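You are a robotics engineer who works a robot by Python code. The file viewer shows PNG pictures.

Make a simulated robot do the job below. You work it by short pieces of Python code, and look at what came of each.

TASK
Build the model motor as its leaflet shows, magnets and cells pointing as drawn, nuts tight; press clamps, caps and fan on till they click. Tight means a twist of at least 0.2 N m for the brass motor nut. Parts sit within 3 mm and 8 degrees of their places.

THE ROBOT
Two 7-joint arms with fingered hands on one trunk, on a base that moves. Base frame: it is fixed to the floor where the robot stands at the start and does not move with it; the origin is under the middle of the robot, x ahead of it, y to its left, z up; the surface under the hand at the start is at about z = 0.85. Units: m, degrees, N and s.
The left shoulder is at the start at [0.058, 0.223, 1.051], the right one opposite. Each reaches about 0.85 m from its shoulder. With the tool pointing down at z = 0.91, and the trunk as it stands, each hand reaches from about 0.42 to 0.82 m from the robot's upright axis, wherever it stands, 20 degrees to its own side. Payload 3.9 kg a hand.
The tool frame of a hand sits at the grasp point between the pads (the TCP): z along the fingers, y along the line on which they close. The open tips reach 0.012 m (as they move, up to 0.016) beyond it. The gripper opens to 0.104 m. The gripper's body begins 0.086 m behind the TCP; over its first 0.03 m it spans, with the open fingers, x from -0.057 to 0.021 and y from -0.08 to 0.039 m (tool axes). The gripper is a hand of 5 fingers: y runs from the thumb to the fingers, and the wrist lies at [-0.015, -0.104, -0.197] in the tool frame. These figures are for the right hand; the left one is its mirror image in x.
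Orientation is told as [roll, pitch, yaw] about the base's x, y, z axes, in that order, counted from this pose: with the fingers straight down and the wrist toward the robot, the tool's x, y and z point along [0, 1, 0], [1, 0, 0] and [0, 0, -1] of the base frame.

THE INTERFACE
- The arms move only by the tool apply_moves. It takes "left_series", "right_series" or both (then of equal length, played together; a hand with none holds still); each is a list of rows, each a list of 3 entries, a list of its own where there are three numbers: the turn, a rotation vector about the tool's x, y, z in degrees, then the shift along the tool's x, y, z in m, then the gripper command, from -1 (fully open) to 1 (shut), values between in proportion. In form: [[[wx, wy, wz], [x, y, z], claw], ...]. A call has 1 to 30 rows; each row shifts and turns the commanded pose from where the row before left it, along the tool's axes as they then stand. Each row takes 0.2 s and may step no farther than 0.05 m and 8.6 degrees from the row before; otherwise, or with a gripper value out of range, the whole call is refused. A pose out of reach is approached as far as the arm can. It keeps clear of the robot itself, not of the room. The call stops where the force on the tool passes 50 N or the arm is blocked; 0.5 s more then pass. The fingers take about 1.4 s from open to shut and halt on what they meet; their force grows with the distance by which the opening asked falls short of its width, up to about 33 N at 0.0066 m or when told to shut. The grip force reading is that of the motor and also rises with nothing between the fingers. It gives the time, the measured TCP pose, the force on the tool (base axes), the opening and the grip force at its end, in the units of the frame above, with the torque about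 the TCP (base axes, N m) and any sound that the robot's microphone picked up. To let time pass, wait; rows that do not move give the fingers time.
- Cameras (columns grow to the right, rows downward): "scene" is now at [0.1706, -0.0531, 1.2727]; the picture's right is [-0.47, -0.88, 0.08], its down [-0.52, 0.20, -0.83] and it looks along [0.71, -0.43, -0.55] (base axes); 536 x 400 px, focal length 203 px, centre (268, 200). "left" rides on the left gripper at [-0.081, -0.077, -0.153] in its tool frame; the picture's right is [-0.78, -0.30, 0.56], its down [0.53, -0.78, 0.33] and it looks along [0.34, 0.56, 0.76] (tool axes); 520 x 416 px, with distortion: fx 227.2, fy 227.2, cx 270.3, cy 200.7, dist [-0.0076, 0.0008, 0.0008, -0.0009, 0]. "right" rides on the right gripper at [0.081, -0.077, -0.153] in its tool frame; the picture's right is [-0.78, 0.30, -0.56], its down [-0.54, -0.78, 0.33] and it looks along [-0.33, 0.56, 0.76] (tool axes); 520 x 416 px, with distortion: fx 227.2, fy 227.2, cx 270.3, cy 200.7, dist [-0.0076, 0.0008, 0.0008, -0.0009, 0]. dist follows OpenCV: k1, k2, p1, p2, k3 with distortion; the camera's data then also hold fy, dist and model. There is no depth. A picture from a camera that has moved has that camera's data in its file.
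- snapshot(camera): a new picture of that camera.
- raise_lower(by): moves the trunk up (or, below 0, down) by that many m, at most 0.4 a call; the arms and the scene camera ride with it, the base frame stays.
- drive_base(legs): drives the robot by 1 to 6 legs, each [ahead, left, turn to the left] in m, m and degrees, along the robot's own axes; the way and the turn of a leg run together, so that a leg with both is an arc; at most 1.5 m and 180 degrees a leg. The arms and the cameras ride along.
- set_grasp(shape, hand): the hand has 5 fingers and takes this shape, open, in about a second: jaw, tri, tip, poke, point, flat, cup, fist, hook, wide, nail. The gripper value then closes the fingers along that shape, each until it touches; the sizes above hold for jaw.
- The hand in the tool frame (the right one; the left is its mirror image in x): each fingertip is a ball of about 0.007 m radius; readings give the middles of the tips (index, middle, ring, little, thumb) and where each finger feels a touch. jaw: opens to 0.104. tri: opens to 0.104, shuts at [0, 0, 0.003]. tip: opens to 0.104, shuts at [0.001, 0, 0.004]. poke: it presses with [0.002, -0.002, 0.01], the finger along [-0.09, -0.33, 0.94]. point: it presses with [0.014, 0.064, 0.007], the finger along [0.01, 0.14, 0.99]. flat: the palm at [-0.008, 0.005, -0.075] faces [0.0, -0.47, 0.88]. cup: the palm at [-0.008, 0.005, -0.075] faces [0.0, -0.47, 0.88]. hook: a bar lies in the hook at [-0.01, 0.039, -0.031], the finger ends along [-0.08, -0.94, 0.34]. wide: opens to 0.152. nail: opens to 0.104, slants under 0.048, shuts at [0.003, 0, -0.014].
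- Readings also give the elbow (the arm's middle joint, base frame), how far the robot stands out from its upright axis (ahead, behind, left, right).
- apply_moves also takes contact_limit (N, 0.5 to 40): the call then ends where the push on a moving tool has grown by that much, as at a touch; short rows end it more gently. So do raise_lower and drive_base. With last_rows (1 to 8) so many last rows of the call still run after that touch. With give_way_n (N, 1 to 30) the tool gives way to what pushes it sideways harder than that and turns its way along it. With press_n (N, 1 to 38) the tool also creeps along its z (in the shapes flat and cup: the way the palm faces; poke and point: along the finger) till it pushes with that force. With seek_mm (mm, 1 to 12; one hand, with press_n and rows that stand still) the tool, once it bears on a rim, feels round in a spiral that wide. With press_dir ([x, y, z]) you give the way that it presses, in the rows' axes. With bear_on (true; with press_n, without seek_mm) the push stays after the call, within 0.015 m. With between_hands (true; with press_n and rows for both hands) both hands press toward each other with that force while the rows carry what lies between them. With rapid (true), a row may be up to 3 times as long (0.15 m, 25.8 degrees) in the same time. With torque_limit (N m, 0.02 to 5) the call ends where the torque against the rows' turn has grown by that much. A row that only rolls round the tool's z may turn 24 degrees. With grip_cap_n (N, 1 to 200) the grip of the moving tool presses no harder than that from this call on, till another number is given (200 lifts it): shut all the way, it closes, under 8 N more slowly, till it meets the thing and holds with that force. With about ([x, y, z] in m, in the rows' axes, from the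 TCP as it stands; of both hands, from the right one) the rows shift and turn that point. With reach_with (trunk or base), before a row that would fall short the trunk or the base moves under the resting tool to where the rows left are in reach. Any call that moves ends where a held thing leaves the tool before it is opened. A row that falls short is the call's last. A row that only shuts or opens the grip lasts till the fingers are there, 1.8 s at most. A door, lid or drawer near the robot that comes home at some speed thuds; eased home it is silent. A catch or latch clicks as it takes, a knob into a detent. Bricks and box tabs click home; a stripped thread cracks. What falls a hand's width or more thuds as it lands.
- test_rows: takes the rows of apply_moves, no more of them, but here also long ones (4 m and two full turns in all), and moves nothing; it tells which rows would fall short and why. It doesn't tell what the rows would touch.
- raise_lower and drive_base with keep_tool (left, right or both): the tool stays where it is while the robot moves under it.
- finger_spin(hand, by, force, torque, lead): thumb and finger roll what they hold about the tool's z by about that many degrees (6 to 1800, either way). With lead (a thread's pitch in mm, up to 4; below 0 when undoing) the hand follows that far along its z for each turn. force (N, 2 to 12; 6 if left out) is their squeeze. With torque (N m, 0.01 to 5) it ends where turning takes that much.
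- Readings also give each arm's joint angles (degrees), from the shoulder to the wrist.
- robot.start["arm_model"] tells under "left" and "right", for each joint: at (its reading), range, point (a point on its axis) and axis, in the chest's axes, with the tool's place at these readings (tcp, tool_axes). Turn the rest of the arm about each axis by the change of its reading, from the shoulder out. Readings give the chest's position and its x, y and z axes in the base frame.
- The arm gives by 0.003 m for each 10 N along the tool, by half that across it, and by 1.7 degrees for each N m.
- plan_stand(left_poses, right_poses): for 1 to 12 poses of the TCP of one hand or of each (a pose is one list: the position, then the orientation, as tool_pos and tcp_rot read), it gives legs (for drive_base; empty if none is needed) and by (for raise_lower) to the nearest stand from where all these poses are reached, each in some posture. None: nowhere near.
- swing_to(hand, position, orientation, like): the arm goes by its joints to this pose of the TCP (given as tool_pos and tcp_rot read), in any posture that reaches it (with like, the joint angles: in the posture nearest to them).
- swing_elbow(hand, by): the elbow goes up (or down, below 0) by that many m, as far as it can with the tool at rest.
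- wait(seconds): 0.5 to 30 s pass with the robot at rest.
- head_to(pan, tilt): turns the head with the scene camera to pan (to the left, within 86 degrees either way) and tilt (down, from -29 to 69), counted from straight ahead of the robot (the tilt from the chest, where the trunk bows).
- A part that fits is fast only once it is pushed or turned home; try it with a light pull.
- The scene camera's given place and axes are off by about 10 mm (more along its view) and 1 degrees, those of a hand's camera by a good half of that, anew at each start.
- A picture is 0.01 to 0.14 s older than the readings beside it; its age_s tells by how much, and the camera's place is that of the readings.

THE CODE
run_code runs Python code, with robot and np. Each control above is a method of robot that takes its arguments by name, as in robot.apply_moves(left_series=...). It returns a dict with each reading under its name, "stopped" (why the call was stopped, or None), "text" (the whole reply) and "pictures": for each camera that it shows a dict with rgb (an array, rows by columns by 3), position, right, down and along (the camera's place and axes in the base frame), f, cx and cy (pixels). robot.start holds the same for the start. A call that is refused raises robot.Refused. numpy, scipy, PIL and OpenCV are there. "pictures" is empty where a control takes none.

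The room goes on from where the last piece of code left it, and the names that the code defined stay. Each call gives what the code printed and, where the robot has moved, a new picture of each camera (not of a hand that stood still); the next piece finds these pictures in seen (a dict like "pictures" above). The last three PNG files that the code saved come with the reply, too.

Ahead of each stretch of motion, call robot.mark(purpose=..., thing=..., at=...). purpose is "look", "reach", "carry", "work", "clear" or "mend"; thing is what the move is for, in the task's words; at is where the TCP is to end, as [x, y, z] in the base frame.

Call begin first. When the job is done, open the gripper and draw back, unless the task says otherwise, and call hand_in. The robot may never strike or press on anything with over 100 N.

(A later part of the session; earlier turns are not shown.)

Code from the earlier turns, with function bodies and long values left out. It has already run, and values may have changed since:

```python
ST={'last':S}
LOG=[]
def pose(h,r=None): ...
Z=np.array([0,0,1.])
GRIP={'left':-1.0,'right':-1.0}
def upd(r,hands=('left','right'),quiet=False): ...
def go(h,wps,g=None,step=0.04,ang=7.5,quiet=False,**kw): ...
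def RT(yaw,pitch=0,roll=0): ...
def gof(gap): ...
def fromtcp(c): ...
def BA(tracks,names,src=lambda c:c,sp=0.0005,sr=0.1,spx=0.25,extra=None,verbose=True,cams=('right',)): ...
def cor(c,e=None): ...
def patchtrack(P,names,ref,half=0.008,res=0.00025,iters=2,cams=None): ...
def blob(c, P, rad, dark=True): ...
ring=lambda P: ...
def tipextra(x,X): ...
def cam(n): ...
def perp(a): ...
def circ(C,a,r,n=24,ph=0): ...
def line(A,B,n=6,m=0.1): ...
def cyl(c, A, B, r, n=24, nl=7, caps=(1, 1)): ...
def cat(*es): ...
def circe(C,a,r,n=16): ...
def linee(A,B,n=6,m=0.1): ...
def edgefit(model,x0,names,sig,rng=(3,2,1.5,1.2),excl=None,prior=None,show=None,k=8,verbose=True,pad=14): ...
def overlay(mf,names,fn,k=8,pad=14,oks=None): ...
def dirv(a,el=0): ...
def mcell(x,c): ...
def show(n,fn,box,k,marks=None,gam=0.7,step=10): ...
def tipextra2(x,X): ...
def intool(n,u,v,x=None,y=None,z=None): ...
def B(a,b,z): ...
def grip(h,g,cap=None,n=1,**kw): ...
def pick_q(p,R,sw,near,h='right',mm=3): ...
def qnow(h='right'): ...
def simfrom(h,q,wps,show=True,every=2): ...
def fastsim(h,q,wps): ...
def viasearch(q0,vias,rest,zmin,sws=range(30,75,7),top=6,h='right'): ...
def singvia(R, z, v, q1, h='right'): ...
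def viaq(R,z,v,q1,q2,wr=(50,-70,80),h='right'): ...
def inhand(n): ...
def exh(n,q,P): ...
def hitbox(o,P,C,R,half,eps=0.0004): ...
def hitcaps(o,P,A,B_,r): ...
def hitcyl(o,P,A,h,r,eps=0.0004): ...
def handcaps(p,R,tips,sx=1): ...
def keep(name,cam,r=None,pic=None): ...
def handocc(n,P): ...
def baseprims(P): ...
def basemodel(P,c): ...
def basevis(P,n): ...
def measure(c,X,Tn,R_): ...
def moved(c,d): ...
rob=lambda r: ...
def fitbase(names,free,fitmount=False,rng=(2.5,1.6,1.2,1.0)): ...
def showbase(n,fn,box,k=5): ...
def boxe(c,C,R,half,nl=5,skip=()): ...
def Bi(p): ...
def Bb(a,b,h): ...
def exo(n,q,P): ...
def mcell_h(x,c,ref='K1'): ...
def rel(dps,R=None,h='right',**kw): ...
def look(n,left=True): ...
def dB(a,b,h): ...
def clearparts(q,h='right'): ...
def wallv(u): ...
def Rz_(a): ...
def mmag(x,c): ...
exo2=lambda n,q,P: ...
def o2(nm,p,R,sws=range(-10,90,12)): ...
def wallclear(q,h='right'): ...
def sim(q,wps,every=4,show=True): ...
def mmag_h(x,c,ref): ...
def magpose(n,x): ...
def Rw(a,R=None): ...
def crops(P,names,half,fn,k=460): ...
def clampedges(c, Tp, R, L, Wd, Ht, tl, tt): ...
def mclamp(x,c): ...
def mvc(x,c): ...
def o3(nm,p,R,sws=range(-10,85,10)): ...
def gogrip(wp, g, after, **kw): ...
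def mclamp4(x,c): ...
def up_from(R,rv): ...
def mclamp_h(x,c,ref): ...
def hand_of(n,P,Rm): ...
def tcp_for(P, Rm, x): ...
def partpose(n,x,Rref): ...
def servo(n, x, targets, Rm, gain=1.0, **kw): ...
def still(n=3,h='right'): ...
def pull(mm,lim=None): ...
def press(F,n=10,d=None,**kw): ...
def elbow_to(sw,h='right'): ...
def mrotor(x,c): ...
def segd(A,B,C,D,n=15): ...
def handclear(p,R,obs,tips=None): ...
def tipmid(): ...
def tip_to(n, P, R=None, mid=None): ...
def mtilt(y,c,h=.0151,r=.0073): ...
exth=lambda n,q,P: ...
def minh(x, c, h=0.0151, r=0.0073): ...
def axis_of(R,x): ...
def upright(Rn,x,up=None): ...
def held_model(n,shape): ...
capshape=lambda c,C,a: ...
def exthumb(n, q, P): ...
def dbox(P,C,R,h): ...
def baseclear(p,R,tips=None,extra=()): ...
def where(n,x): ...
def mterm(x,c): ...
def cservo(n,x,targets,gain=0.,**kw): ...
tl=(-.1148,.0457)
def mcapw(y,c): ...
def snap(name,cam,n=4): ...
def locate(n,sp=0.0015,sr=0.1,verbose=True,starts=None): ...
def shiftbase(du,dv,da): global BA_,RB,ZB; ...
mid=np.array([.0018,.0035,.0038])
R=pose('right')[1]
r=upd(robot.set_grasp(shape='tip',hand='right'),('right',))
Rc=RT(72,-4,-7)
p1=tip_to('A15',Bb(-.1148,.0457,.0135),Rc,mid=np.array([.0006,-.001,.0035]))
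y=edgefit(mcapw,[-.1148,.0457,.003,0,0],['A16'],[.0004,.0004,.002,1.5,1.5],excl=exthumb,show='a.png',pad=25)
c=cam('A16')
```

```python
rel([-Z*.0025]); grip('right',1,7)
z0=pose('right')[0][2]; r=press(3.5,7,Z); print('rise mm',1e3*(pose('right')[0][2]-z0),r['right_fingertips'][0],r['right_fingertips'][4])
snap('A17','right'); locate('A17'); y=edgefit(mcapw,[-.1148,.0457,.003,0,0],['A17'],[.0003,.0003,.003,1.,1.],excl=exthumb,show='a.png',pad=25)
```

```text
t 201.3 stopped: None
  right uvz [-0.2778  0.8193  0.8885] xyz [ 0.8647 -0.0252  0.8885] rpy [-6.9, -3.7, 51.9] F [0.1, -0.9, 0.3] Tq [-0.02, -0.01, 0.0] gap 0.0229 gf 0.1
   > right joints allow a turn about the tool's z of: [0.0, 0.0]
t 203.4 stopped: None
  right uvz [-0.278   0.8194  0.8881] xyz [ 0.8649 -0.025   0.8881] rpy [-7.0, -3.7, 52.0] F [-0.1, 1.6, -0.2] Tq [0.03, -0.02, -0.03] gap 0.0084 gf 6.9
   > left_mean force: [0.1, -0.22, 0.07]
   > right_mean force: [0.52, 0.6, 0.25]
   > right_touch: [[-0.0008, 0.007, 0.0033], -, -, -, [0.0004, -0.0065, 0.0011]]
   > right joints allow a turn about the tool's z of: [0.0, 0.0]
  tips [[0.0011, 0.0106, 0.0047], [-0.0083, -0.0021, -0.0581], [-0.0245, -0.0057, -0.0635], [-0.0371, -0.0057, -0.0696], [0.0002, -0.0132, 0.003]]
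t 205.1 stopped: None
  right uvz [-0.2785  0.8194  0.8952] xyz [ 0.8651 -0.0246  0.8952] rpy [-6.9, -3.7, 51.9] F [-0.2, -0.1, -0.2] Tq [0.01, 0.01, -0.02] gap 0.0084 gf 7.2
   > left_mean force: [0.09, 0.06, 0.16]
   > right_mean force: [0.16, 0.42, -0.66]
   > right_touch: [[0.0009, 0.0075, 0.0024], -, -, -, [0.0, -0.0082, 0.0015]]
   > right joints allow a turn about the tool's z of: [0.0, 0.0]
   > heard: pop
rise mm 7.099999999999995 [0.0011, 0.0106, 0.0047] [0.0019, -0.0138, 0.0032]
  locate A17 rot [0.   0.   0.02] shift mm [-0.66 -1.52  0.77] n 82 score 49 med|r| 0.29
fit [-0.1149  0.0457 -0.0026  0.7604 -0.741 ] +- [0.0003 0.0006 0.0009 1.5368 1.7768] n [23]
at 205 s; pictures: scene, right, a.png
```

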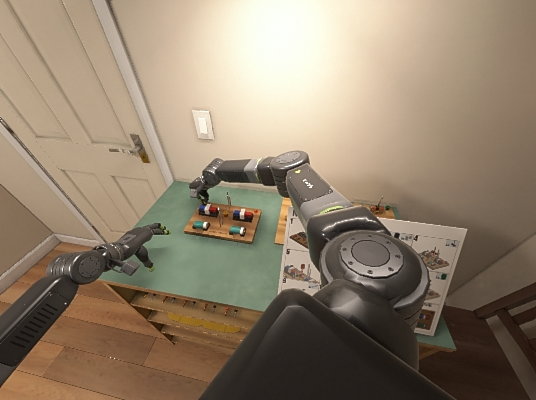

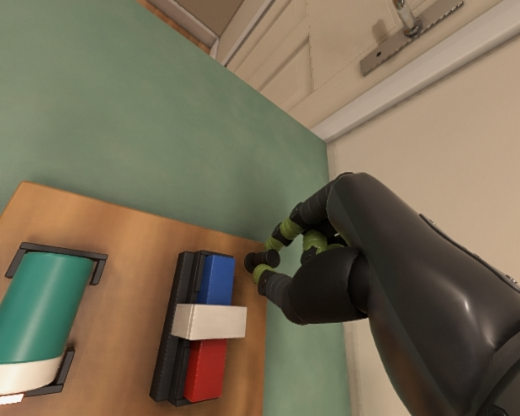

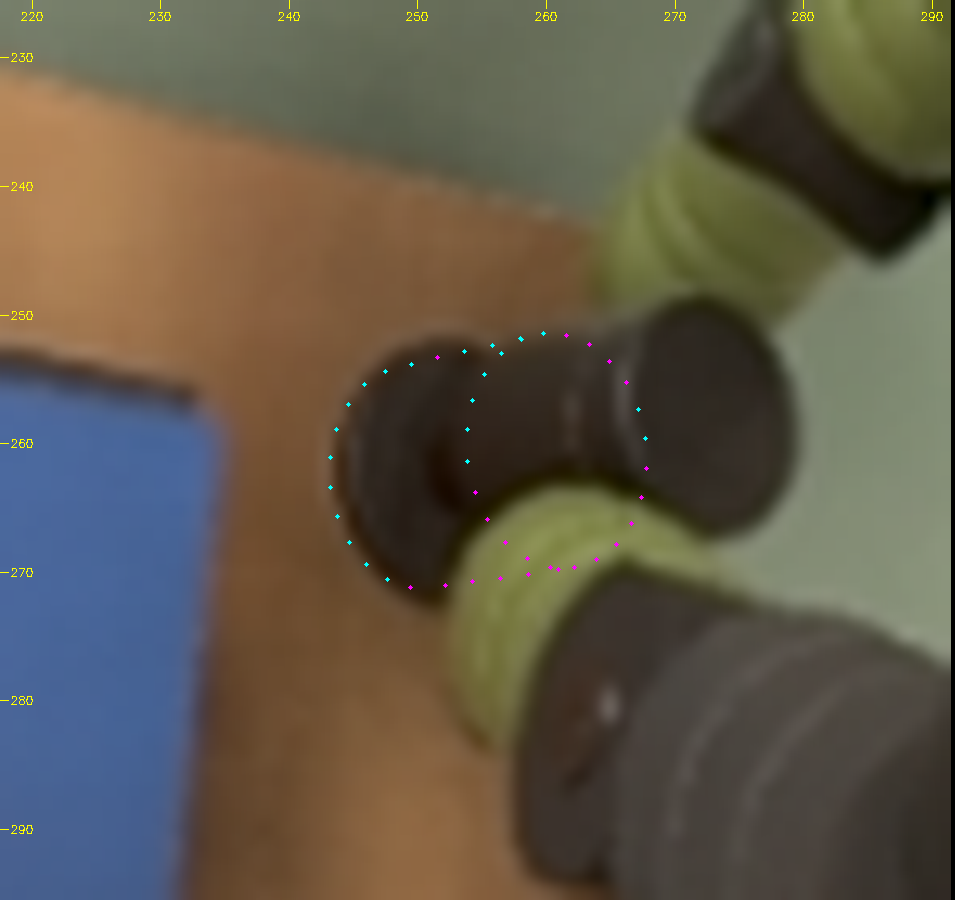

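```python
robot.mark(purpose='mend',thing='black cap',at=Bb(-.115,.046,.013).tolist())
rel([Z*.006],step=.003,grip_cap_n=9)
look('A18'); c=cam('A18')
xk=edgefit(held_model('A18',capshape),[.0005,-.0005,.0115,3,7],['A18','A18l'],[.0015,.0015,.0015,4,4],excl=exthumb,show='a.png',pad=25); where('A18',xk); print(ST['last']['right_fingertips'])
```

```text
t 206.9 stopped: None
  right uvz [-0.278   0.8183  0.9012] xyz [ 0.8639 -0.0247  0.9012] rpy [-6.9, -3.6, 52.0] F [0.2, -0.1, -0.1] Tq [0.01, -0.01, -0.03] gap 0.0093 gf 9.0
   > right_touch: [[-0.0001, 0.0066, 0.002], -, -, -, [0.0006, -0.0081, 0.0018]]
   > right joints allow a turn about the tool's z of: [0.0, 0.0]
  locate A18 rot [-0.02 -0.01  0.03] shift mm [-1.6   0.16 -0.23] n 90 score 62 med|r| 0.23
  locate A18l rot [-0.08  0.04  0.1 ] shift mm [-0.11  0.78  0.18] n 294 score 198 med|r| 0.22
fit [ 0.0018 -0.0023  0.0104  6.5833  9.7389] +- [0.0005 0.0005 0.0006 2.2588 1.8845] n [26, 28]
  part base at [-114.3   45.6   17.6] mm; leans (a,b) [-1.9  3.6]
[[0.0, 0.0103, 0.0045], [-0.0087, -0.0018, -0.0588], [-0.0259, -0.0039, -0.0655], [-0.0369, -0.0047, -0.0701], [-0.0004, -0.0131, 0.003]]
at 207 s; pictures: scene, right, a.png
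```

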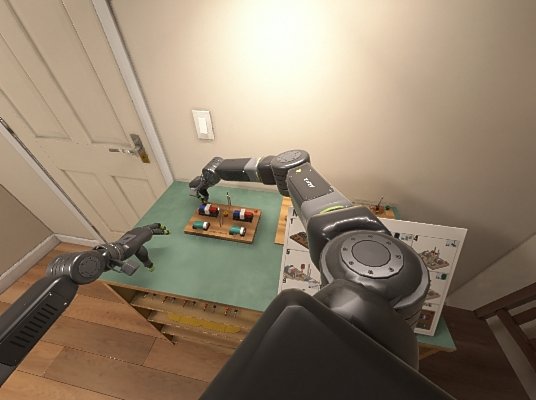

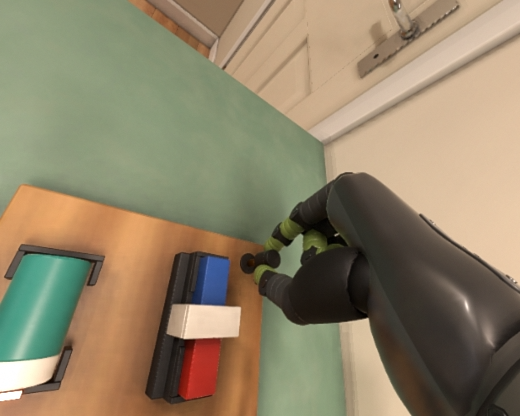

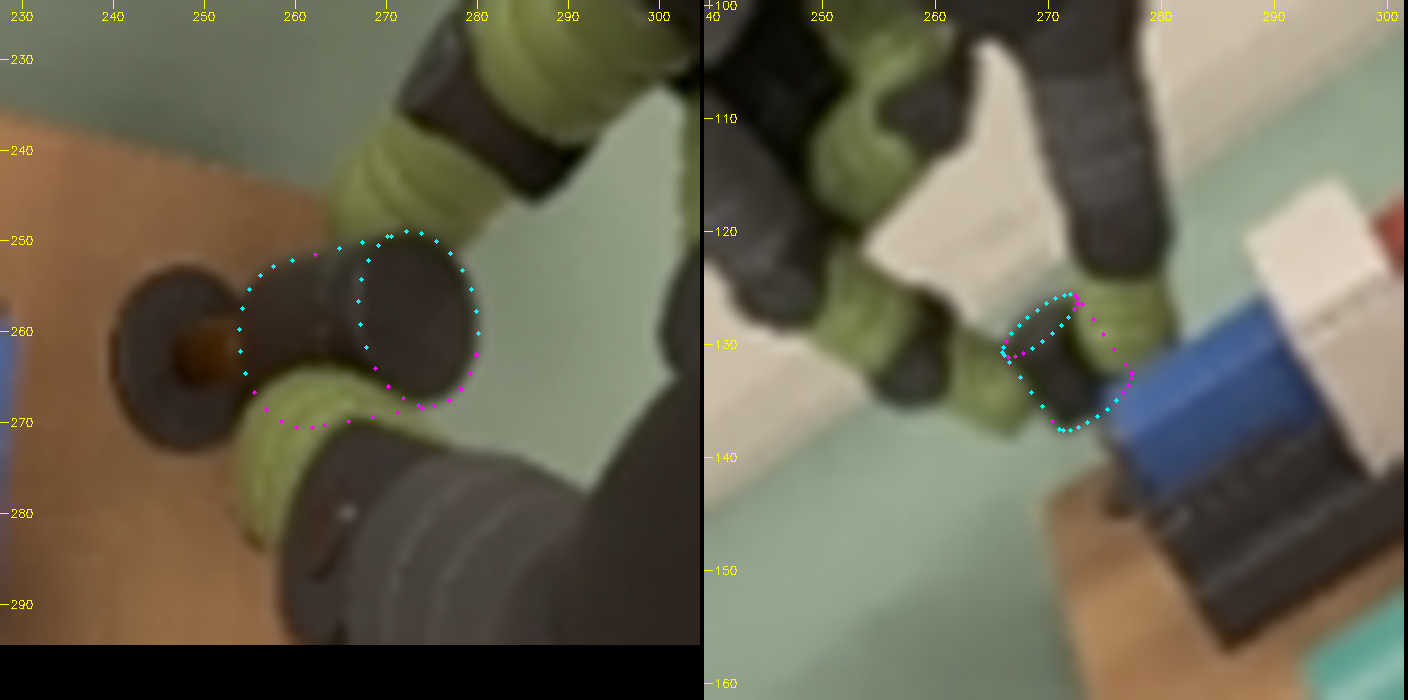

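```python
robot.mark(purpose='work',thing='black cap',at=Bb(-.115,.046,.013).tolist())
r=cservo('A18',xk,[Bb(*tl,.014),Bb(*tl,.012),Bb(*tl,.004)],gain=.6,step=.002,contact_limit=3)
if not r['stopped']: r=rel([-Z*.009],step=.0015,contact_limit=7)
r=upd(robot.wait(seconds=.5),('right',))
look('A19'); xk=edgefit(held_model('A19',capshape),xk,['A19','A19l'],[.001,.001,.0015,3,3],excl=exthumb,show='a.png',pad=25); where('A19',xk); print(ST['last']['right_fingertips'])
```

```text
t 209.0 stopped: None
  right uvz [-0.2779  0.8181  0.8884] xyz [ 0.8637 -0.0247  0.8884] rpy [-8.5, -5.5, 52.1] F [1.5, -1.5, -0.3] Tq [0.0, -0.01, 0.0] gap 0.0093 gf 9.1
   > right_touch: [[0.0006, 0.0055, 0.0029], -, -, -, [0.0004, -0.0075, 0.0023]]
   > right joints allow a turn about the tool's z of: [0.0, 0.0]
t 211.0 stopped: stopped in row 8 (right hand): the force on the tool changed by as much as was asked; the commanded pose now lies on the row's line, as far along as the tool got
  right uvz [-0.2787  0.8183  0.886 ] xyz [ 0.8641 -0.024   0.886 ] rpy [-8.5, -5.5, 52.1] F [-0.1, -1.6, 2.2] Tq [0.01, 0.01, 0.01] gap 0.0095 gf 9.1
   > right_touch: [[0.001, 0.0056, 0.0026], -, -, -, [0.0001, -0.0079, 0.0024]]
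   > right joints allow a turn about the tool's z of: [0.0, 0.0]
   > stopped in row 8 (right hand): the force on the tool changed by as much as was asked; the commanded pose now lies on the row's line, as far along as the tool got
t 211.5 stopped: None
  right uvz [-0.2789  0.8182  0.8859] xyz [ 0.8641 -0.0238  0.8859] rpy [-8.5, -5.5, 52.1] F [-1.2, -1.1, 2.3] Tq [-0.05, 0.01, 0.01] gap 0.0095 gf 8.8
   > left_mean force: [-0.29, 0.2, -0.25]
   > right_mean force: [-1.4, -1.16, 2.36]
   > right_touch: [[0.0007, 0.0064, 0.0024], -, -, -, [0.0002, -0.0079, 0.0031]]
  locate A19 rot [-0.03 -0.02  0.02] shift mm [-1.19 -0.24  0.19] n 72 score 41 med|r| 0.34
  locate A19l rot [-0.1   0.05  0.09] shift mm [-0.28  0.76  0.21] n 289 score 201 med|r| 0.22
fit [ 0.0015 -0.0021  0.0104  5.2351  8.5332] +- [0.0007 0.0006 0.0007 2.2268 1.7515] n [19, 25]
  part base at [-115.2   45.8    2.8] mm; leans (a,b) [ 0.3 -0.1]
[[0.0, 0.0103, 0.0045], [-0.0087, -0.0018, -0.0588], [-0.0259, -0.0039, -0.0655], [-0.0369, -0.0047, -0.0701], [0.0001, -0.0125, 0.0036]]
at 211 s; pictures: scene, right, a.png
```

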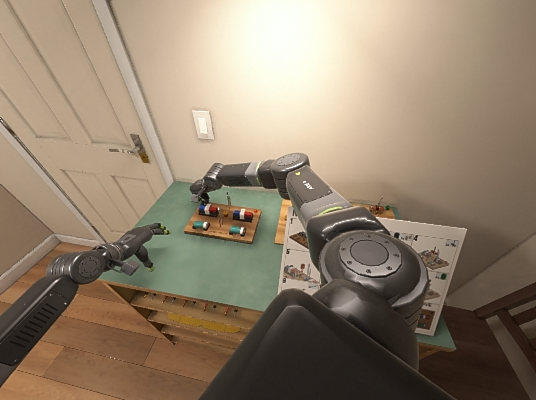

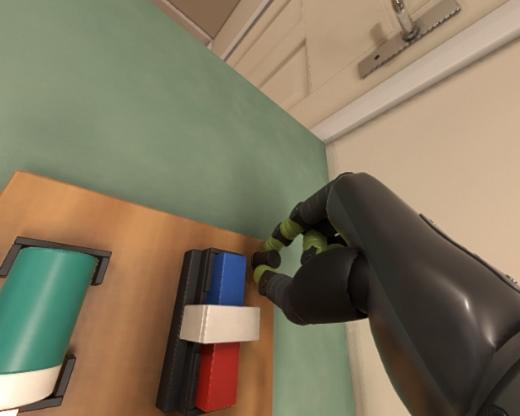

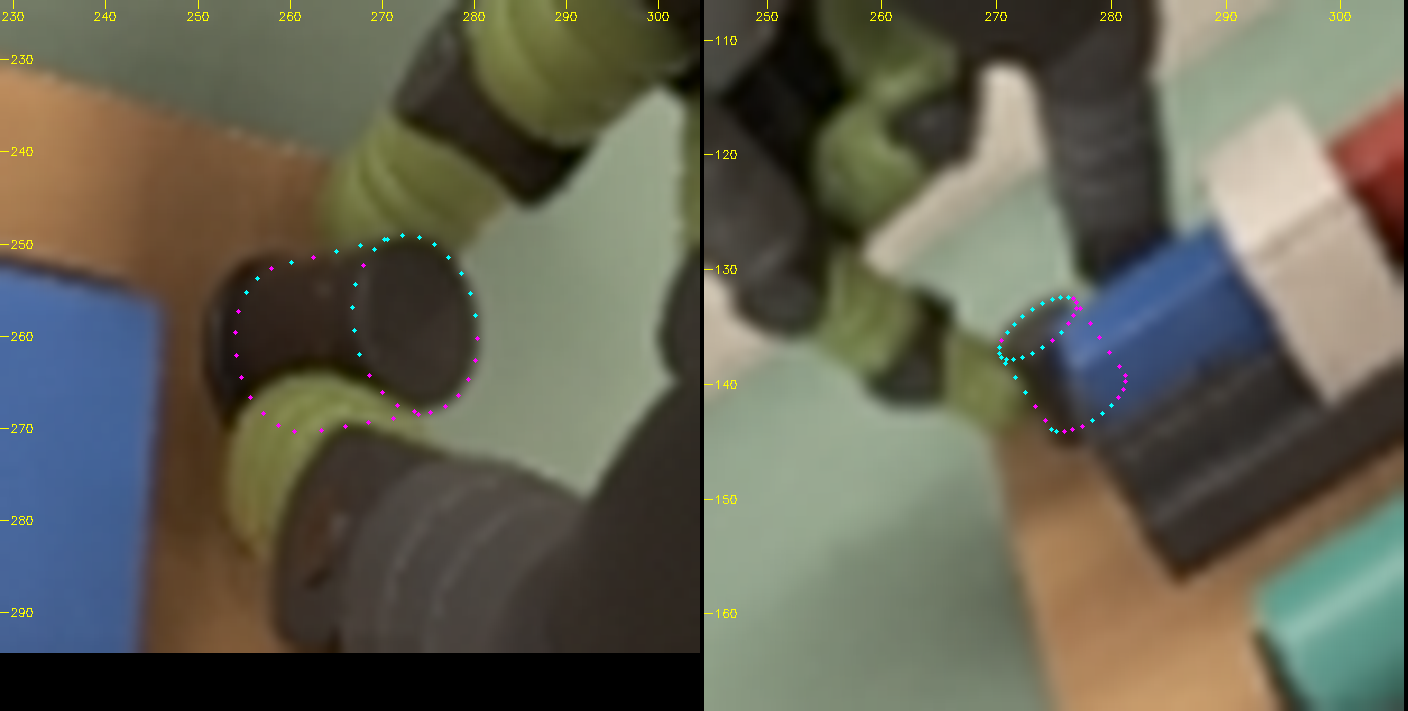

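```python
r=press(10,7); print(r['right_fingertips'][0],r['right_fingertips'][4])
snap('A20','right'); show('A20','a.png',(230,220,310,300),10)
```

```text
t 213.0 stopped: None
  right uvz [-0.2791  0.8184  0.8855] xyz [ 0.8643 -0.0237  0.8855] rpy [-8.5, -5.6, 52.1] F [-3.3, -2.5, 10.7] Tq [-0.13, 0.12, 0.03] gap 0.0096 gf 8.8
   > left_mean force: [0.19, 0.14, 0.04]
   > right_mean force: [-1.66, -2.23, 8.1]
   > right_touch: [[0.0013, 0.0054, 0.0027], -, -, -, [0.0013, -0.0107, 0.0054]]
   > right joints allow a turn about the tool's z of: [0.0, 0.0]
[0.0, 0.0103, 0.0045] [0.0001, -0.0125, 0.0036]
at 213 s; pictures: scene, a.png
```

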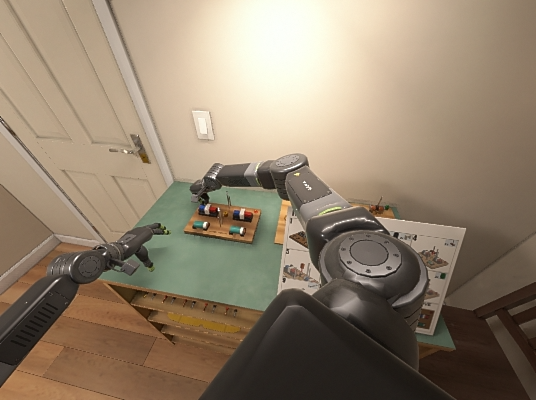

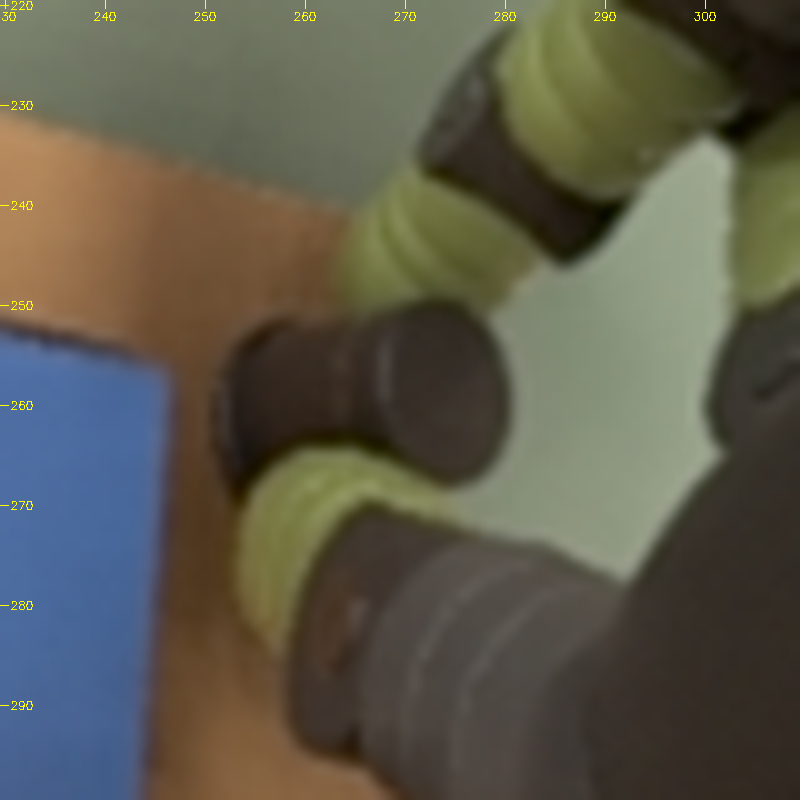

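```python
r=press(3,5); r=press(1,3)
z0=pose('right')[0][2]; r=press(3,6,Z); print('rise mm',1e3*(pose('right')[0][2]-z0))
```

```text
t 214.2 stopped: None
  right uvz [-0.2789  0.8182  0.8859] xyz [ 0.8641 -0.0238  0.8859] rpy [-8.5, -5.5, 52.1] F [0.7, -1.5, 2.3] Tq [-0.03, 0.0, 0.01] gap 0.0096 gf 8.8
   > left_mean force: [-0.11, -0.01, -0.17]
   > right_mean force: [-0.8, -1.88, 5.34]
   > right_touch: [[0.0003, 0.006, 0.0025], -, -, -, [0.0003, -0.0083, 0.0031]]
   > right joints allow a turn about the tool's z of: [0.0, 0.0]
t 215.0 stopped: None
  right uvz [-0.2788  0.818   0.8861] xyz [ 0.8639 -0.0238  0.8861] rpy [-8.5, -5.5, 52.1] F [0.3, -0.9, 1.9] Tq [0.0, 0.01, 0.02] gap 0.0096 gf 8.7
   > left_mean force: [0.07, -0.06, -0.2]
   > right_mean force: [0.22, -1.21, 2.19]
   > right_touch: [[0.0006, 0.0067, 0.0032], -, -, -, [0.0013, -0.0082, 0.0013]]
   > right joints allow a turn about the tool's z of: [0.0, 0.0]
t 216.7 stopped: None
  right uvz [-0.2788  0.8191  0.8946] xyz [ 0.8649 -0.0242  0.8946] rpy [-8.5, -5.5, 52.1] F [0.0, -0.8, -1.5] Tq [-0.01, 0.01, 0.03] gap 0.0096 gf 9.2
   > left_mean force: [0.02, 0.12, -0.08]
   > right_mean force: [0.25, -1.59, -0.61]
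   > right_touch: [[0.001, 0.0064, 0.0031], -, -, -, [0.0009, -0.0076, 0.0017]]
   > right joints allow a turn about the tool's z of: [0.0, 0.0]
rise mm 8.499999999999952
at 217 s; pictures: scene, right
```

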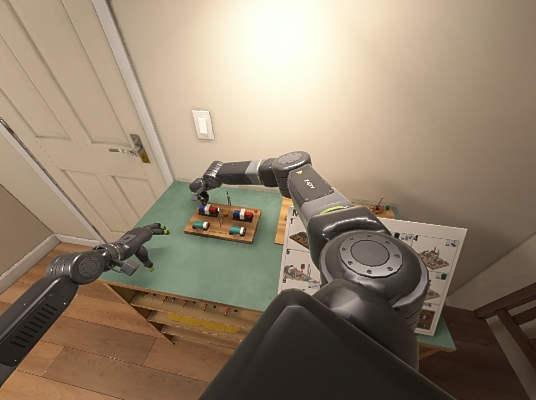

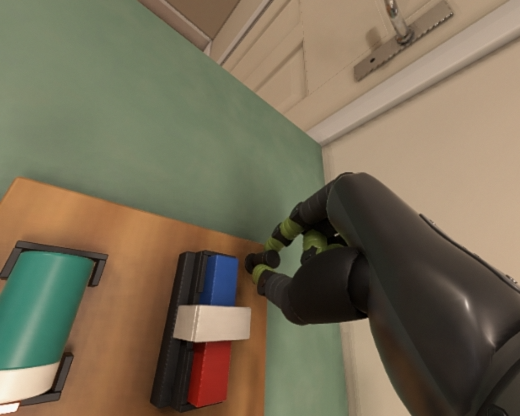

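```python
for l in LOG:
    if 104<l['clock']<152 or 172<l['clock']<187: print(l['clock'],(1e3*Bi(np.array(l['right_tool_pos']))).round(1),l['right_ft_force'],l.get('right_mean force'),l['right_finger_gap'],l['right_gripper_force'],l.get('heard'),(l['stopped'] or '')[:18])
```

```text
105.1 [430.6  48.9   7.8] [0.0, 0.1, 0.9] [0.06, 0.05, 0.16] 0.0294 14.9 None 
109.2 [74.8 -1.7 49.7] [-0.9, 0.1, 0.2] None 0.0292 14.8 None 
111.3 [75.5 -0.8 33.5] [0.5, -0.6, 2.1] None 0.0296 15.3 snap stopped in row 7 (
112.5 [74.7 -1.6 31.5] [-1.1, -2.0, 8.8] None 0.03 14.9 None 
113.9 [74.3 -1.5 32.5] [2.2, -0.4, 3.0] [1.33, -0.86, 2.34] 0.029 15.1 None 
115.8 [75.2 -1.3 36.2] [0.0, 0.2, -0.1] [0.12, 0.09, -1.4] 0.0281 15.1 pop 
117.1 [74.4 -1.3 34. ] [-2.5, -0.2, 0.6] None 0.0264 25.0 None 
119.3 [73.  -0.6 30.6] [-2.0, -1.2, 19.6] [-2.26, -1.94, 15.89] 0.0264 24.8 snap 
120.7 [75.4 -1.7 32.2] [0.4, 0.6, 1.9] [-0.81, -0.38, 5.75] 0.0258 25.3 None 
122.5 [73.4  0.2 33.7] [-0.9, 1.1, -4.4] [0.18, 1.37, -4.49] 0.0249 25.4 None 
124.9 [74.4 -2.5 33.5] [-0.2, 0.1, 0.0] [0.41, -0.06, -0.86] 0.0461 0.1 None 
128.8 [498.3 161.3  49.3] [0.2, 0.5, -0.5] None 0.0461 0.1 None 
130.1 [499.8 162.5   7.4] [0.0, -0.6, -0.3] None 0.0461 0.1 None 
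131.7 [499.5 161.9   7.3] [0.3, 0.4, 1.2] [0.19, -0.11, -0.13] 0.0248 22.2 None 
136.5 [-72.9  -4.1 135.7] [0.3, 0.1, 0.4] None 0.0239 22.4 None 
138.2 [-73.   -4.3 136. ] [-0.2, 0.7, 1.0] None 0.0239 21.8 None 
139.6 [-70.4   1.5  50.2] [-0.5, 0.3, -0.4] None 0.0239 22.5 None 
141.4 [-74.6   0.   40.6] [-0.4, 0.1, 1.1] None 0.0245 22.1 None stopped in row 6 (
142.6 [-71.4  -2.4  41.5] [-0.2, -0.1, -0.2] None 0.0243 21.7 None 
144.7 [-71.2  -1.1  32.4] [-1.4, 0.5, 2.5] None 0.0247 22.2 snap stopped in row 7 (
146.4 [-71.1  -0.4  30.6] [-3.0, -0.7, 17.0] [-2.52, -0.87, 14.57] 0.0252 22.1 None 
147.6 [-70.8   0.4  32.1] [-0.8, 1.3, 0.1] [-1.44, -0.01, 6.32] 0.0253 22.3 None 
149.6 [-71.    0.7  32.5] [-0.5, 0.3, -3.4] [-0.57, 1.24, -4.44] 0.0245 21.7 None 
151.1 [-71.9  -0.9  34.2] [0.6, 1.3, 0.7] [-0.08, 0.44, -0.94] 0.0445 0.1 None 
173.6 [-113.8   41.7   13.9] [-0.8, 1.4, -0.5] None 0.0109 11.1 None stopped in row 9 (
175.7 [-114.6   39.1   10.5] [-14.7, -3.5, 12.7] [-9.98, -1.71, 8.89] 0.0045 18.0 None 
177.5 [-117.6   40.5   13. ] [2.0, 1.6, 5.6] [-3.64, -0.28, 5.38] 0.0355 0.1 pop 
178.8 [-113.5   47.    13.3] [-1.6, 1.3, 7.5] None 0.0319 0.1 None 
180.3 [-113.    46.    19.3] [-1.3, -0.2, -0.8] None 0.032 0.1 None 
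180.9 [-114.2   46.7   17.8] [0.4, 0.2, 0.3] None 0.0256 5.8 None 
182.1 [-114.    46.8   17.7] [-0.2, 0.2, 0.5] [0.17, 0.01, 0.3] 0.0123 7.2 None 
185.1 [-115.3   45.1   13.8] [-1.2, -1.0, 3.3] None 0.0112 7.2 None stopped in row 12 
186.7 [-114.7   47.    13.2] [0.1, 1.0, 2.1] [-0.22, -0.17, 2.0] 0.0276 0.0 snap
at 217 s; pictures: none, as the robot has not moved
```

```python
snap('A21','right'); locate('A21'); xk=edgefit(held_model('A21',capshape),xk,['A21'],[.0007,.0007,.0007,2,2],excl=exthumb); where('A21',xk)
r=cservo('A21',xk,[Bb(*tl,.011),Bb(*tl,-.003)],step=.002,contact_limit=6)
grip('right',gof(.022))
snap('A22','right'); locate('A22'); y=edgefit(mcapw,[-.1148,.0457,.003,0,0],['A22'],[.0003,.0003,.002,1.,1.],excl=exthumb,show='a.png',pad=25)
```

```text
locate A21 rot [-0.02 -0.02  0.06] shift mm [-1.3  -1.1  -0.53] n 80 score 47 med|r| 0.32
fit [ 0.0019 -0.0024  0.0105  5.0893  7.824 ] +- [0.0007 0.0006 0.0011 2.2252 2.1044] n [24]
  part base at [-115.    45.4   10.5] mm; leans (a,b) [ 0.2 -0.8]
t 219.0 stopped: stopped in row 9 (right hand): the force on the tool changed by as much as was asked; the commanded pose now lies on the row's line, as far along as the tool got
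  right uvz [-0.2778  0.8189  0.8862] xyz [ 0.8644 -0.0251  0.8862] rpy [-8.5, -5.5, 52.1] F [0.5, -1.4, 2.9] Tq [-0.03, 0.02, 0.02] gap 0.01 gf 9.0
   > right_touch: [[0.0004, 0.006, 0.0029], -, -, -, [0.0004, -0.0079, 0.0026]]
   > right joints allow a turn about the tool's z of: [0.0, 0.0]
   > stopped in row 9 (right hand): the force on the tool changed by as much as was asked; the commanded pose now lies on the row's line, as far along as the tool got
t 220.5 stopped: None
  right uvz [-0.2809  0.8186  0.8874] xyz [ 0.8652 -0.0221  0.8874] rpy [-8.5, -5.5, 52.1] F [0.7, 0.8, 3.3] Tq [-0.05, 0.03, 0.02] gap 0.022 gf 0.0
   > left_mean force: [-0.04, 0.22, -0.01]
   > right_mean force: [0.22, 0.35, 2.47]
   > right_touch: [-, -, -, -, [0.0027, -0.0231, 0.0121]]
   > right joints allow a turn about the tool's z of: [0.0, 0.0]
  tips [[0.0002, 0.0186, 0.0039], [-0.0098, -0.005, -0.0493], [-0.0252, -0.0062, -0.0573], [-0.0351, -0.0083, -0.0632], [-0.0006, -0.0199, 0.003]]
  locate A22 rot [-0.01 -0.04  0.05] shift mm [ 0.18 -1.08 -0.76] n 74 score 45 med|r| 0.34
fit [-0.115   0.0457  0.0031 -0.2221  0.2892] +- [0.0003 0.0006 0.0006 1.2507 1.2988] n [37]
at 221 s; pictures: scene, right, a.png
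```

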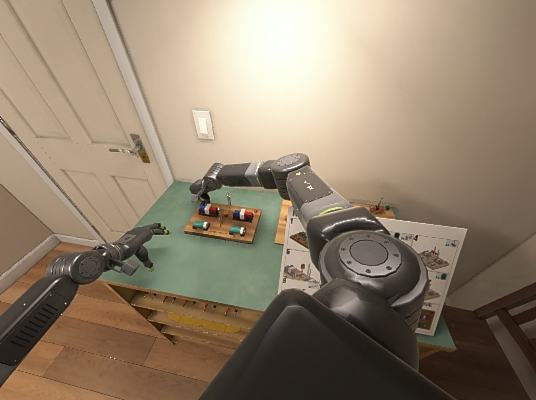

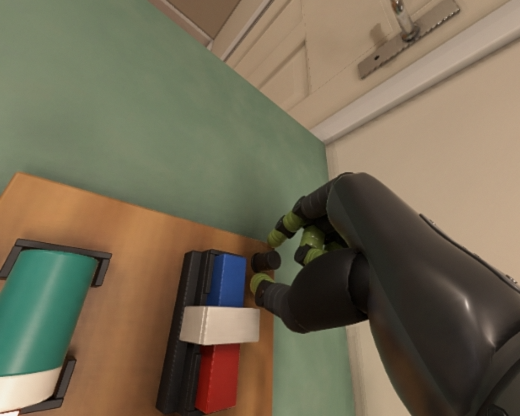

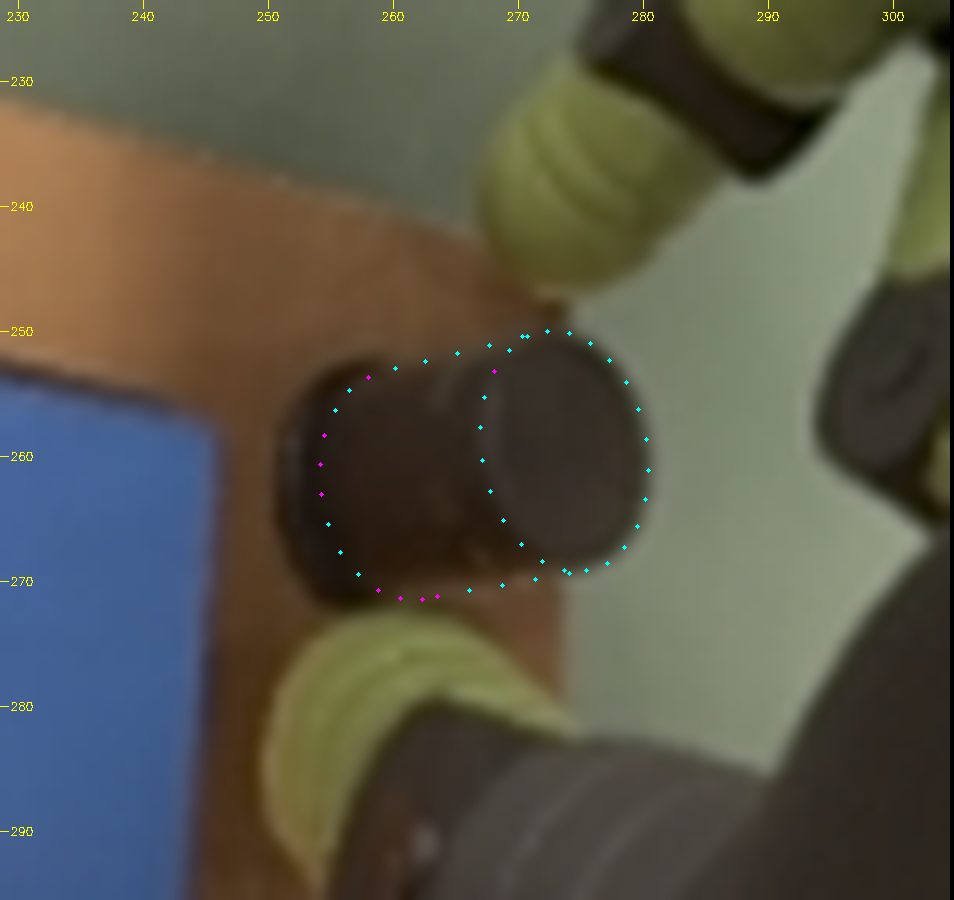

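```python
Rq=RT(72,7,-5); p,R=pose('right')
p1=tip_to('A22',Bb(-.1130,.0457,.033),Rq,mid=np.array([.001,.0065,.0045]))
go('right',[(p+Z*.024,R)],step=.012); go('right',[(p1,Rq)],g=1,step=.004,grip_cap_n=6); r=grip('right',1)
look('A23'); c=cam('A23'); t=np.array(r['right_fingertips']); print((1e3*Bi(c['p']+c['R']@t[0])).round(1),(1e3*Bi(c['p']+c['R']@t[4])).round(1))
show('A23l','a.png',(240,90,320,160),10)
```

```text
t 221.9 stopped: None
  right uvz [-0.2781  0.8196  0.91  ] xyz [ 0.8651 -0.025   0.91  ] rpy [-8.5, -5.5, 52.1] F [0.3, -0.3, 0.5] Tq [-0.01, 0.05, 0.0] gap 0.0208 gf 0.1
   > right joints allow a turn about the tool's z of: [0.0, 0.0]
t 223.1 stopped: None
  right uvz [-0.2717  0.8164  0.9125] xyz [ 0.8599 -0.0299  0.9125] rpy [-4.9, 6.8, 51.6] F [-0.5, 0.5, 0.1] Tq [0.01, 0.06, -0.01] gap 0.0 gf 5.9
   > right joints allow a turn about the tool's z of: [80.0, -20.0]
t 224.0 stopped: None
  right uvz [-0.272   0.8161  0.9121] xyz [ 0.8597 -0.0295  0.9121] rpy [-5.0, 6.8, 51.6] F [-0.8, -0.2, 0.0] Tq [0.01, -0.03, 0.0] gap 0.0 gf 5.5
   > left_mean force: [0.08, 0.09, 0.01]
   > right_mean force: [0.2, -0.21, 0.04]
   > right joints allow a turn about the tool's z of: [80.0, -20.0]
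  tips [[0.0021, 0.0021, 0.0044], [-0.0086, -0.0041, -0.0531], [-0.025, -0.0069, -0.0608], [-0.0359, -0.0085, -0.0659], [-0.0008, -0.0082, 0.0035]]
  locate A23 rot [-0.04  0.01  0.13] shift mm [-1.08  0.34 -1.01] n 138 score 91 med|r| 0.24
  locate A23l rot [-0.09  0.04  0.09] shift mm [ 0.73  0.77 -0.19] n 296 score 201 med|r| 0.24
[-111.2   43.3   33.6] [-100.8   42.7   36. ]
at 225 s; pictures: scene, right, a.png
```

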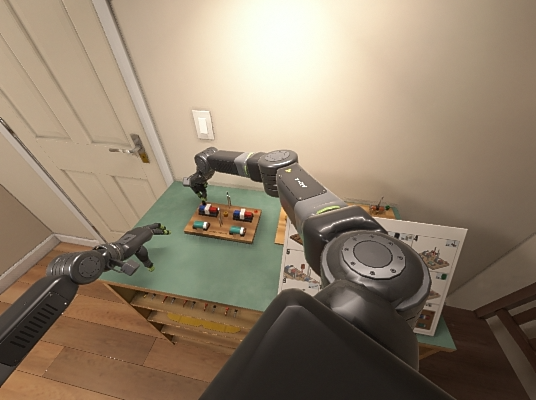

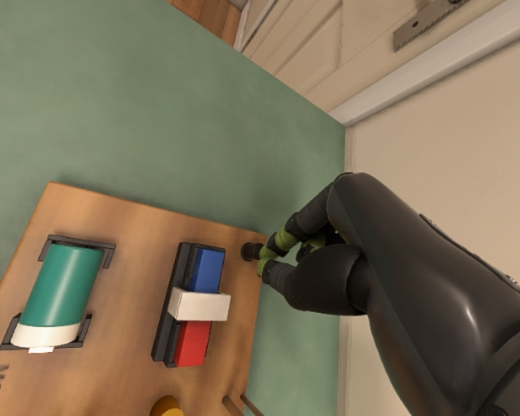

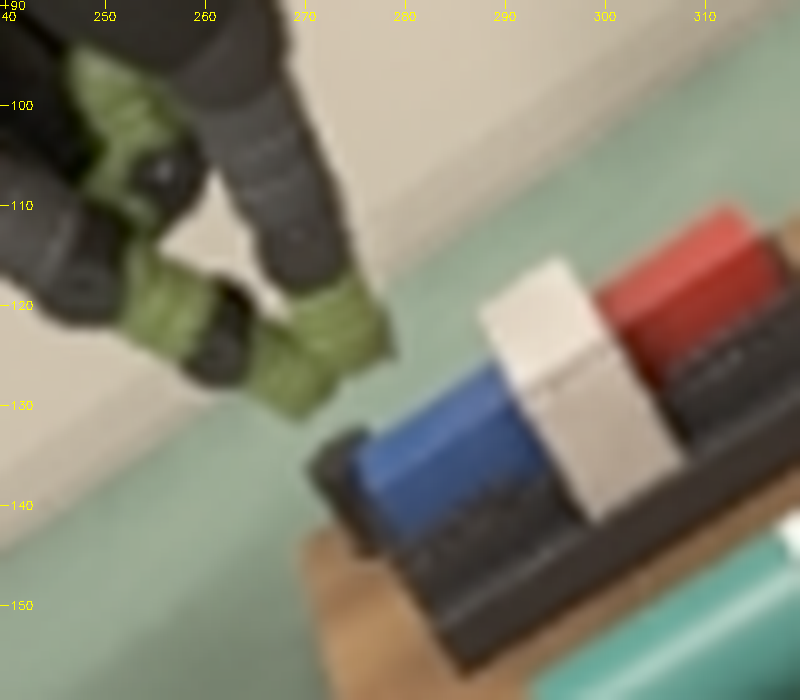

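```python
r=rel([dB(-1.6,2.9,-4),dB(-1.6,2.9,-16)],step=.003,contact_limit=4)
r=press(11,5)
if not r.get('heard'): pass
r=press(20,7); print(r['right_fingertips'][0],r['right_fingertips'][4])
look('A24'); c=cam('A24'); t=np.array(r['right_fingertips']); print((1e3*Bi(c['p']+c['R']@t[0])).round(1))
show('A24l','a.png',(240,90,320,160),10)
```

```text
t 226.6 stopped: stopped in row 7 (right hand): the force on the tool changed by as much as was asked; the commanded pose now lies on the row's line, as far along as the tool got
  right uvz [-0.2744  0.8186  0.9032] xyz [ 0.8629 -0.0281  0.9032] rpy [-4.9, 6.7, 51.6] F [-0.3, -0.7, 2.5] Tq [0.03, 0.0, 0.02] gap 0.0 gf 6.1
   > right joints allow a turn about the tool's z of: [70.0, -10.0]
   > stopped in row 7 (right hand): the force on the tool changed by as much as was asked; the commanded pose now lies on the row's line, as far along as the tool got
t 228.2 stopped: None
  right uvz [-0.2759  0.8203  0.9008] xyz [ 0.865  -0.0273  0.9008] rpy [-5.0, 6.3, 51.4] F [1.6, 0.7, 10.4] Tq [0.07, -0.03, -0.02] gap 0.0 gf 6.1
   > left_mean force: [0.02, 0.35, 0.09]
   > right_mean force: [0.59, 0.64, 7.5]
   > right_touch: [[0.0043, 0.0023, 0.0094], -, -, -, -]
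   > right joints allow a turn about the tool's z of: [70.0, -10.0]
   > heard: snap
t 230.1 stopped: None
  right uvz [-0.2776  0.8211  0.8994] xyz [ 0.8664 -0.026   0.8994] rpy [-5.1, 5.7, 51.3] F [3.6, -0.9, 20.4] Tq [0.08, 0.0, 0.02] gap 0.0 gf 6.4
   > left_mean force: [-0.16, 0.22, 0.2]
   > right_mean force: [2.61, -0.14, 17.64]
   > right_touch: [[0.0035, 0.0021, 0.0089], -, -, -, -]
   > right joints allow a turn about the tool's z of: [70.0, -10.0]
[0.0014, -0.001, 0.0023] [-0.0011, -0.0116, 0.0038]
  locate A24 rot [-0.    0.01  0.07] shift mm [-0.8  -0.39  0.27] n 104 score 64 med|r| 0.27
  locate A24l rot [-0.08  0.02  0.1 ] shift mm [-0.68  0.98  0.4 ] n 295 score 203 med|r| 0.24
[-113.7   47.3   24.6]
at 233 s; pictures: scene, right, a.png
```

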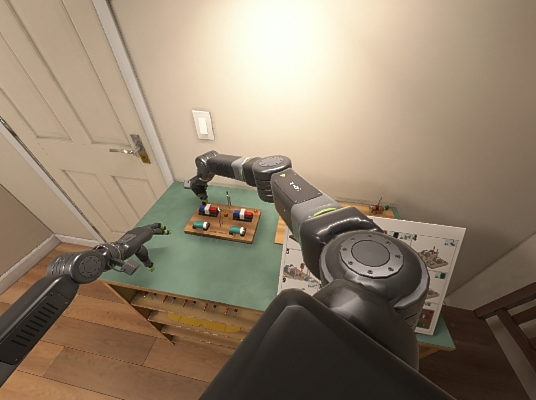

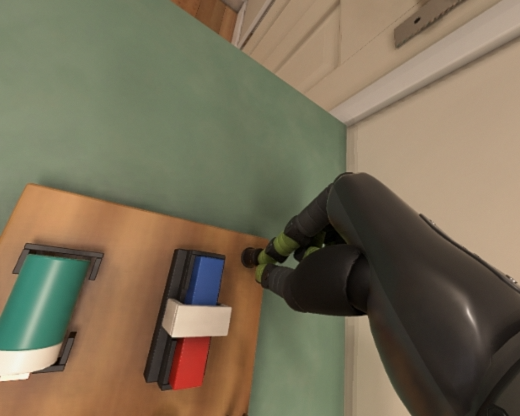

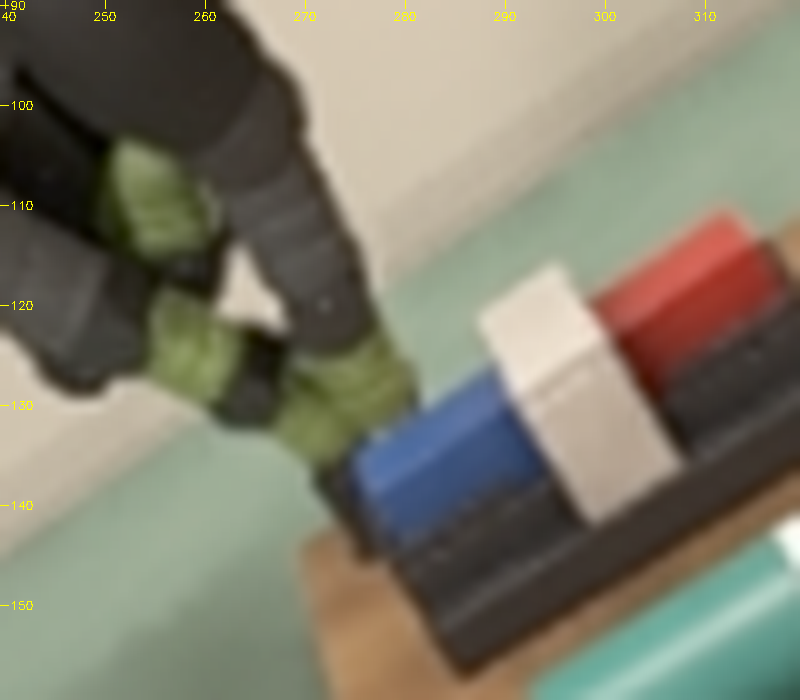

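```python
rel([Z*.021],step=.007)
snap('A25','right'); locate('A25'); Rc=RT(72,-3,-7); mid0=np.array([.0007,-.001,.0035])
p1=tip_to('A25',Bb(-.1148,.0457,.013),Rc,mid=mid0)
go('right',[(p1+Z*.019,Rc)],g=gof(.024),step=.003); grip('right',gof(.024)); go('right',[(p1,Rc)],step=.007)
look('A26',False); y=edgefit(mcapw,[-.1148,.0457,.003,0,0],['A26'],[.0004,.0004,.002,1.5,1.5],excl=exthumb,show='a.png',pad=25)
c=cam('A26'); print('cap in tool',(1e3*c['R'].T@(Bb(y[0],y[1],.013)-c['p'])).round(1),ST['last']['right_fingertips'],baseclear(c['p'],c['R']))
```

```text
t 236.3 stopped: None
  right uvz [-0.2744  0.8201  0.909 ] xyz [ 0.8643 -0.0287  0.909 ] rpy [-5.0, 7.0, 51.2] F [0.0, 0.1, 0.7] Tq [-0.01, 0.0, 0.01] gap 0.0 gf 5.7
   > right joints allow a turn about the tool's z of: [80.0, -10.0]
  locate A25 rot [-0.01  0.01  0.13] shift mm [-1.18 -0.07 -0.44] n 118 score 72 med|r| 0.28
t 239.6 stopped: None
  right uvz [-0.2787  0.818   0.9104] xyz [ 0.8639 -0.0239  0.9104] rpy [-7.1, -3.1, 51.7] F [0.3, -0.2, -0.3] Tq [0.01, 0.0, 0.0] gap 0.0237 gf 0.1
   > right joints allow a turn about the tool's z of: [0.0, 0.0]
t 239.9 stopped: None
  right uvz [-0.2786  0.8183  0.9099] xyz [ 0.8641 -0.0241  0.9099] rpy [-7.1, -3.1, 51.7] F [-0.2, 0.1, -0.2] Tq [-0.01, 0.02, -0.05] gap 0.0245 gf 0.0
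   > left_mean force: [-0.27, 0.08, -0.04]
   > right_mean force: [0.19, 0.06, -0.12]
   > right joints allow a turn about the tool's z of: [0.0, 0.0]
  tips [[-0.0002, 0.0183, 0.0039], [-0.0091, -0.0035, -0.0466], [-0.0251, -0.0069, -0.0551], [-0.0364, -0.0075, -0.0615], [0.0003, -0.0202, 0.0031]]
t 241.2 stopped: None
  right uvz [-0.2774  0.8171  0.8897] xyz [ 0.8626 -0.0248  0.8897] rpy [-7.0, -3.0, 51.7] F [-0.5, -0.1, 0.8] Tq [0.01, 0.03, 0.03] gap 0.0245 gf 0.0
   > right joints allow a turn about the tool's z of: [0.0, 0.0]
  locate A26 rot [-0.03 -0.01  0.05] shift mm [-1.82 -0.63 -1.27] n 82 score 53 med|r| 0.25
fit [-0.1148  0.0455  0.0018 -0.3414  0.3324] +- [0.0004 0.0007 0.0009 1.4055 1.5096] n [40]
cap in tool [-0.7 -0.4  2.8] [[-0.0002, 0.0183, 0.0039], [-0.0091, -0.0035, -0.0466], [-0.0251, -0.0069, -0.0551], [-0.0364, -0.0075, -0.0615], [0.0003, -0.0202, 0.0031]] {3: (np.float64(12.5), 13), 5: (np.float64(4.4), 14)}
at 241 s; pictures: scene, right, a.png
```

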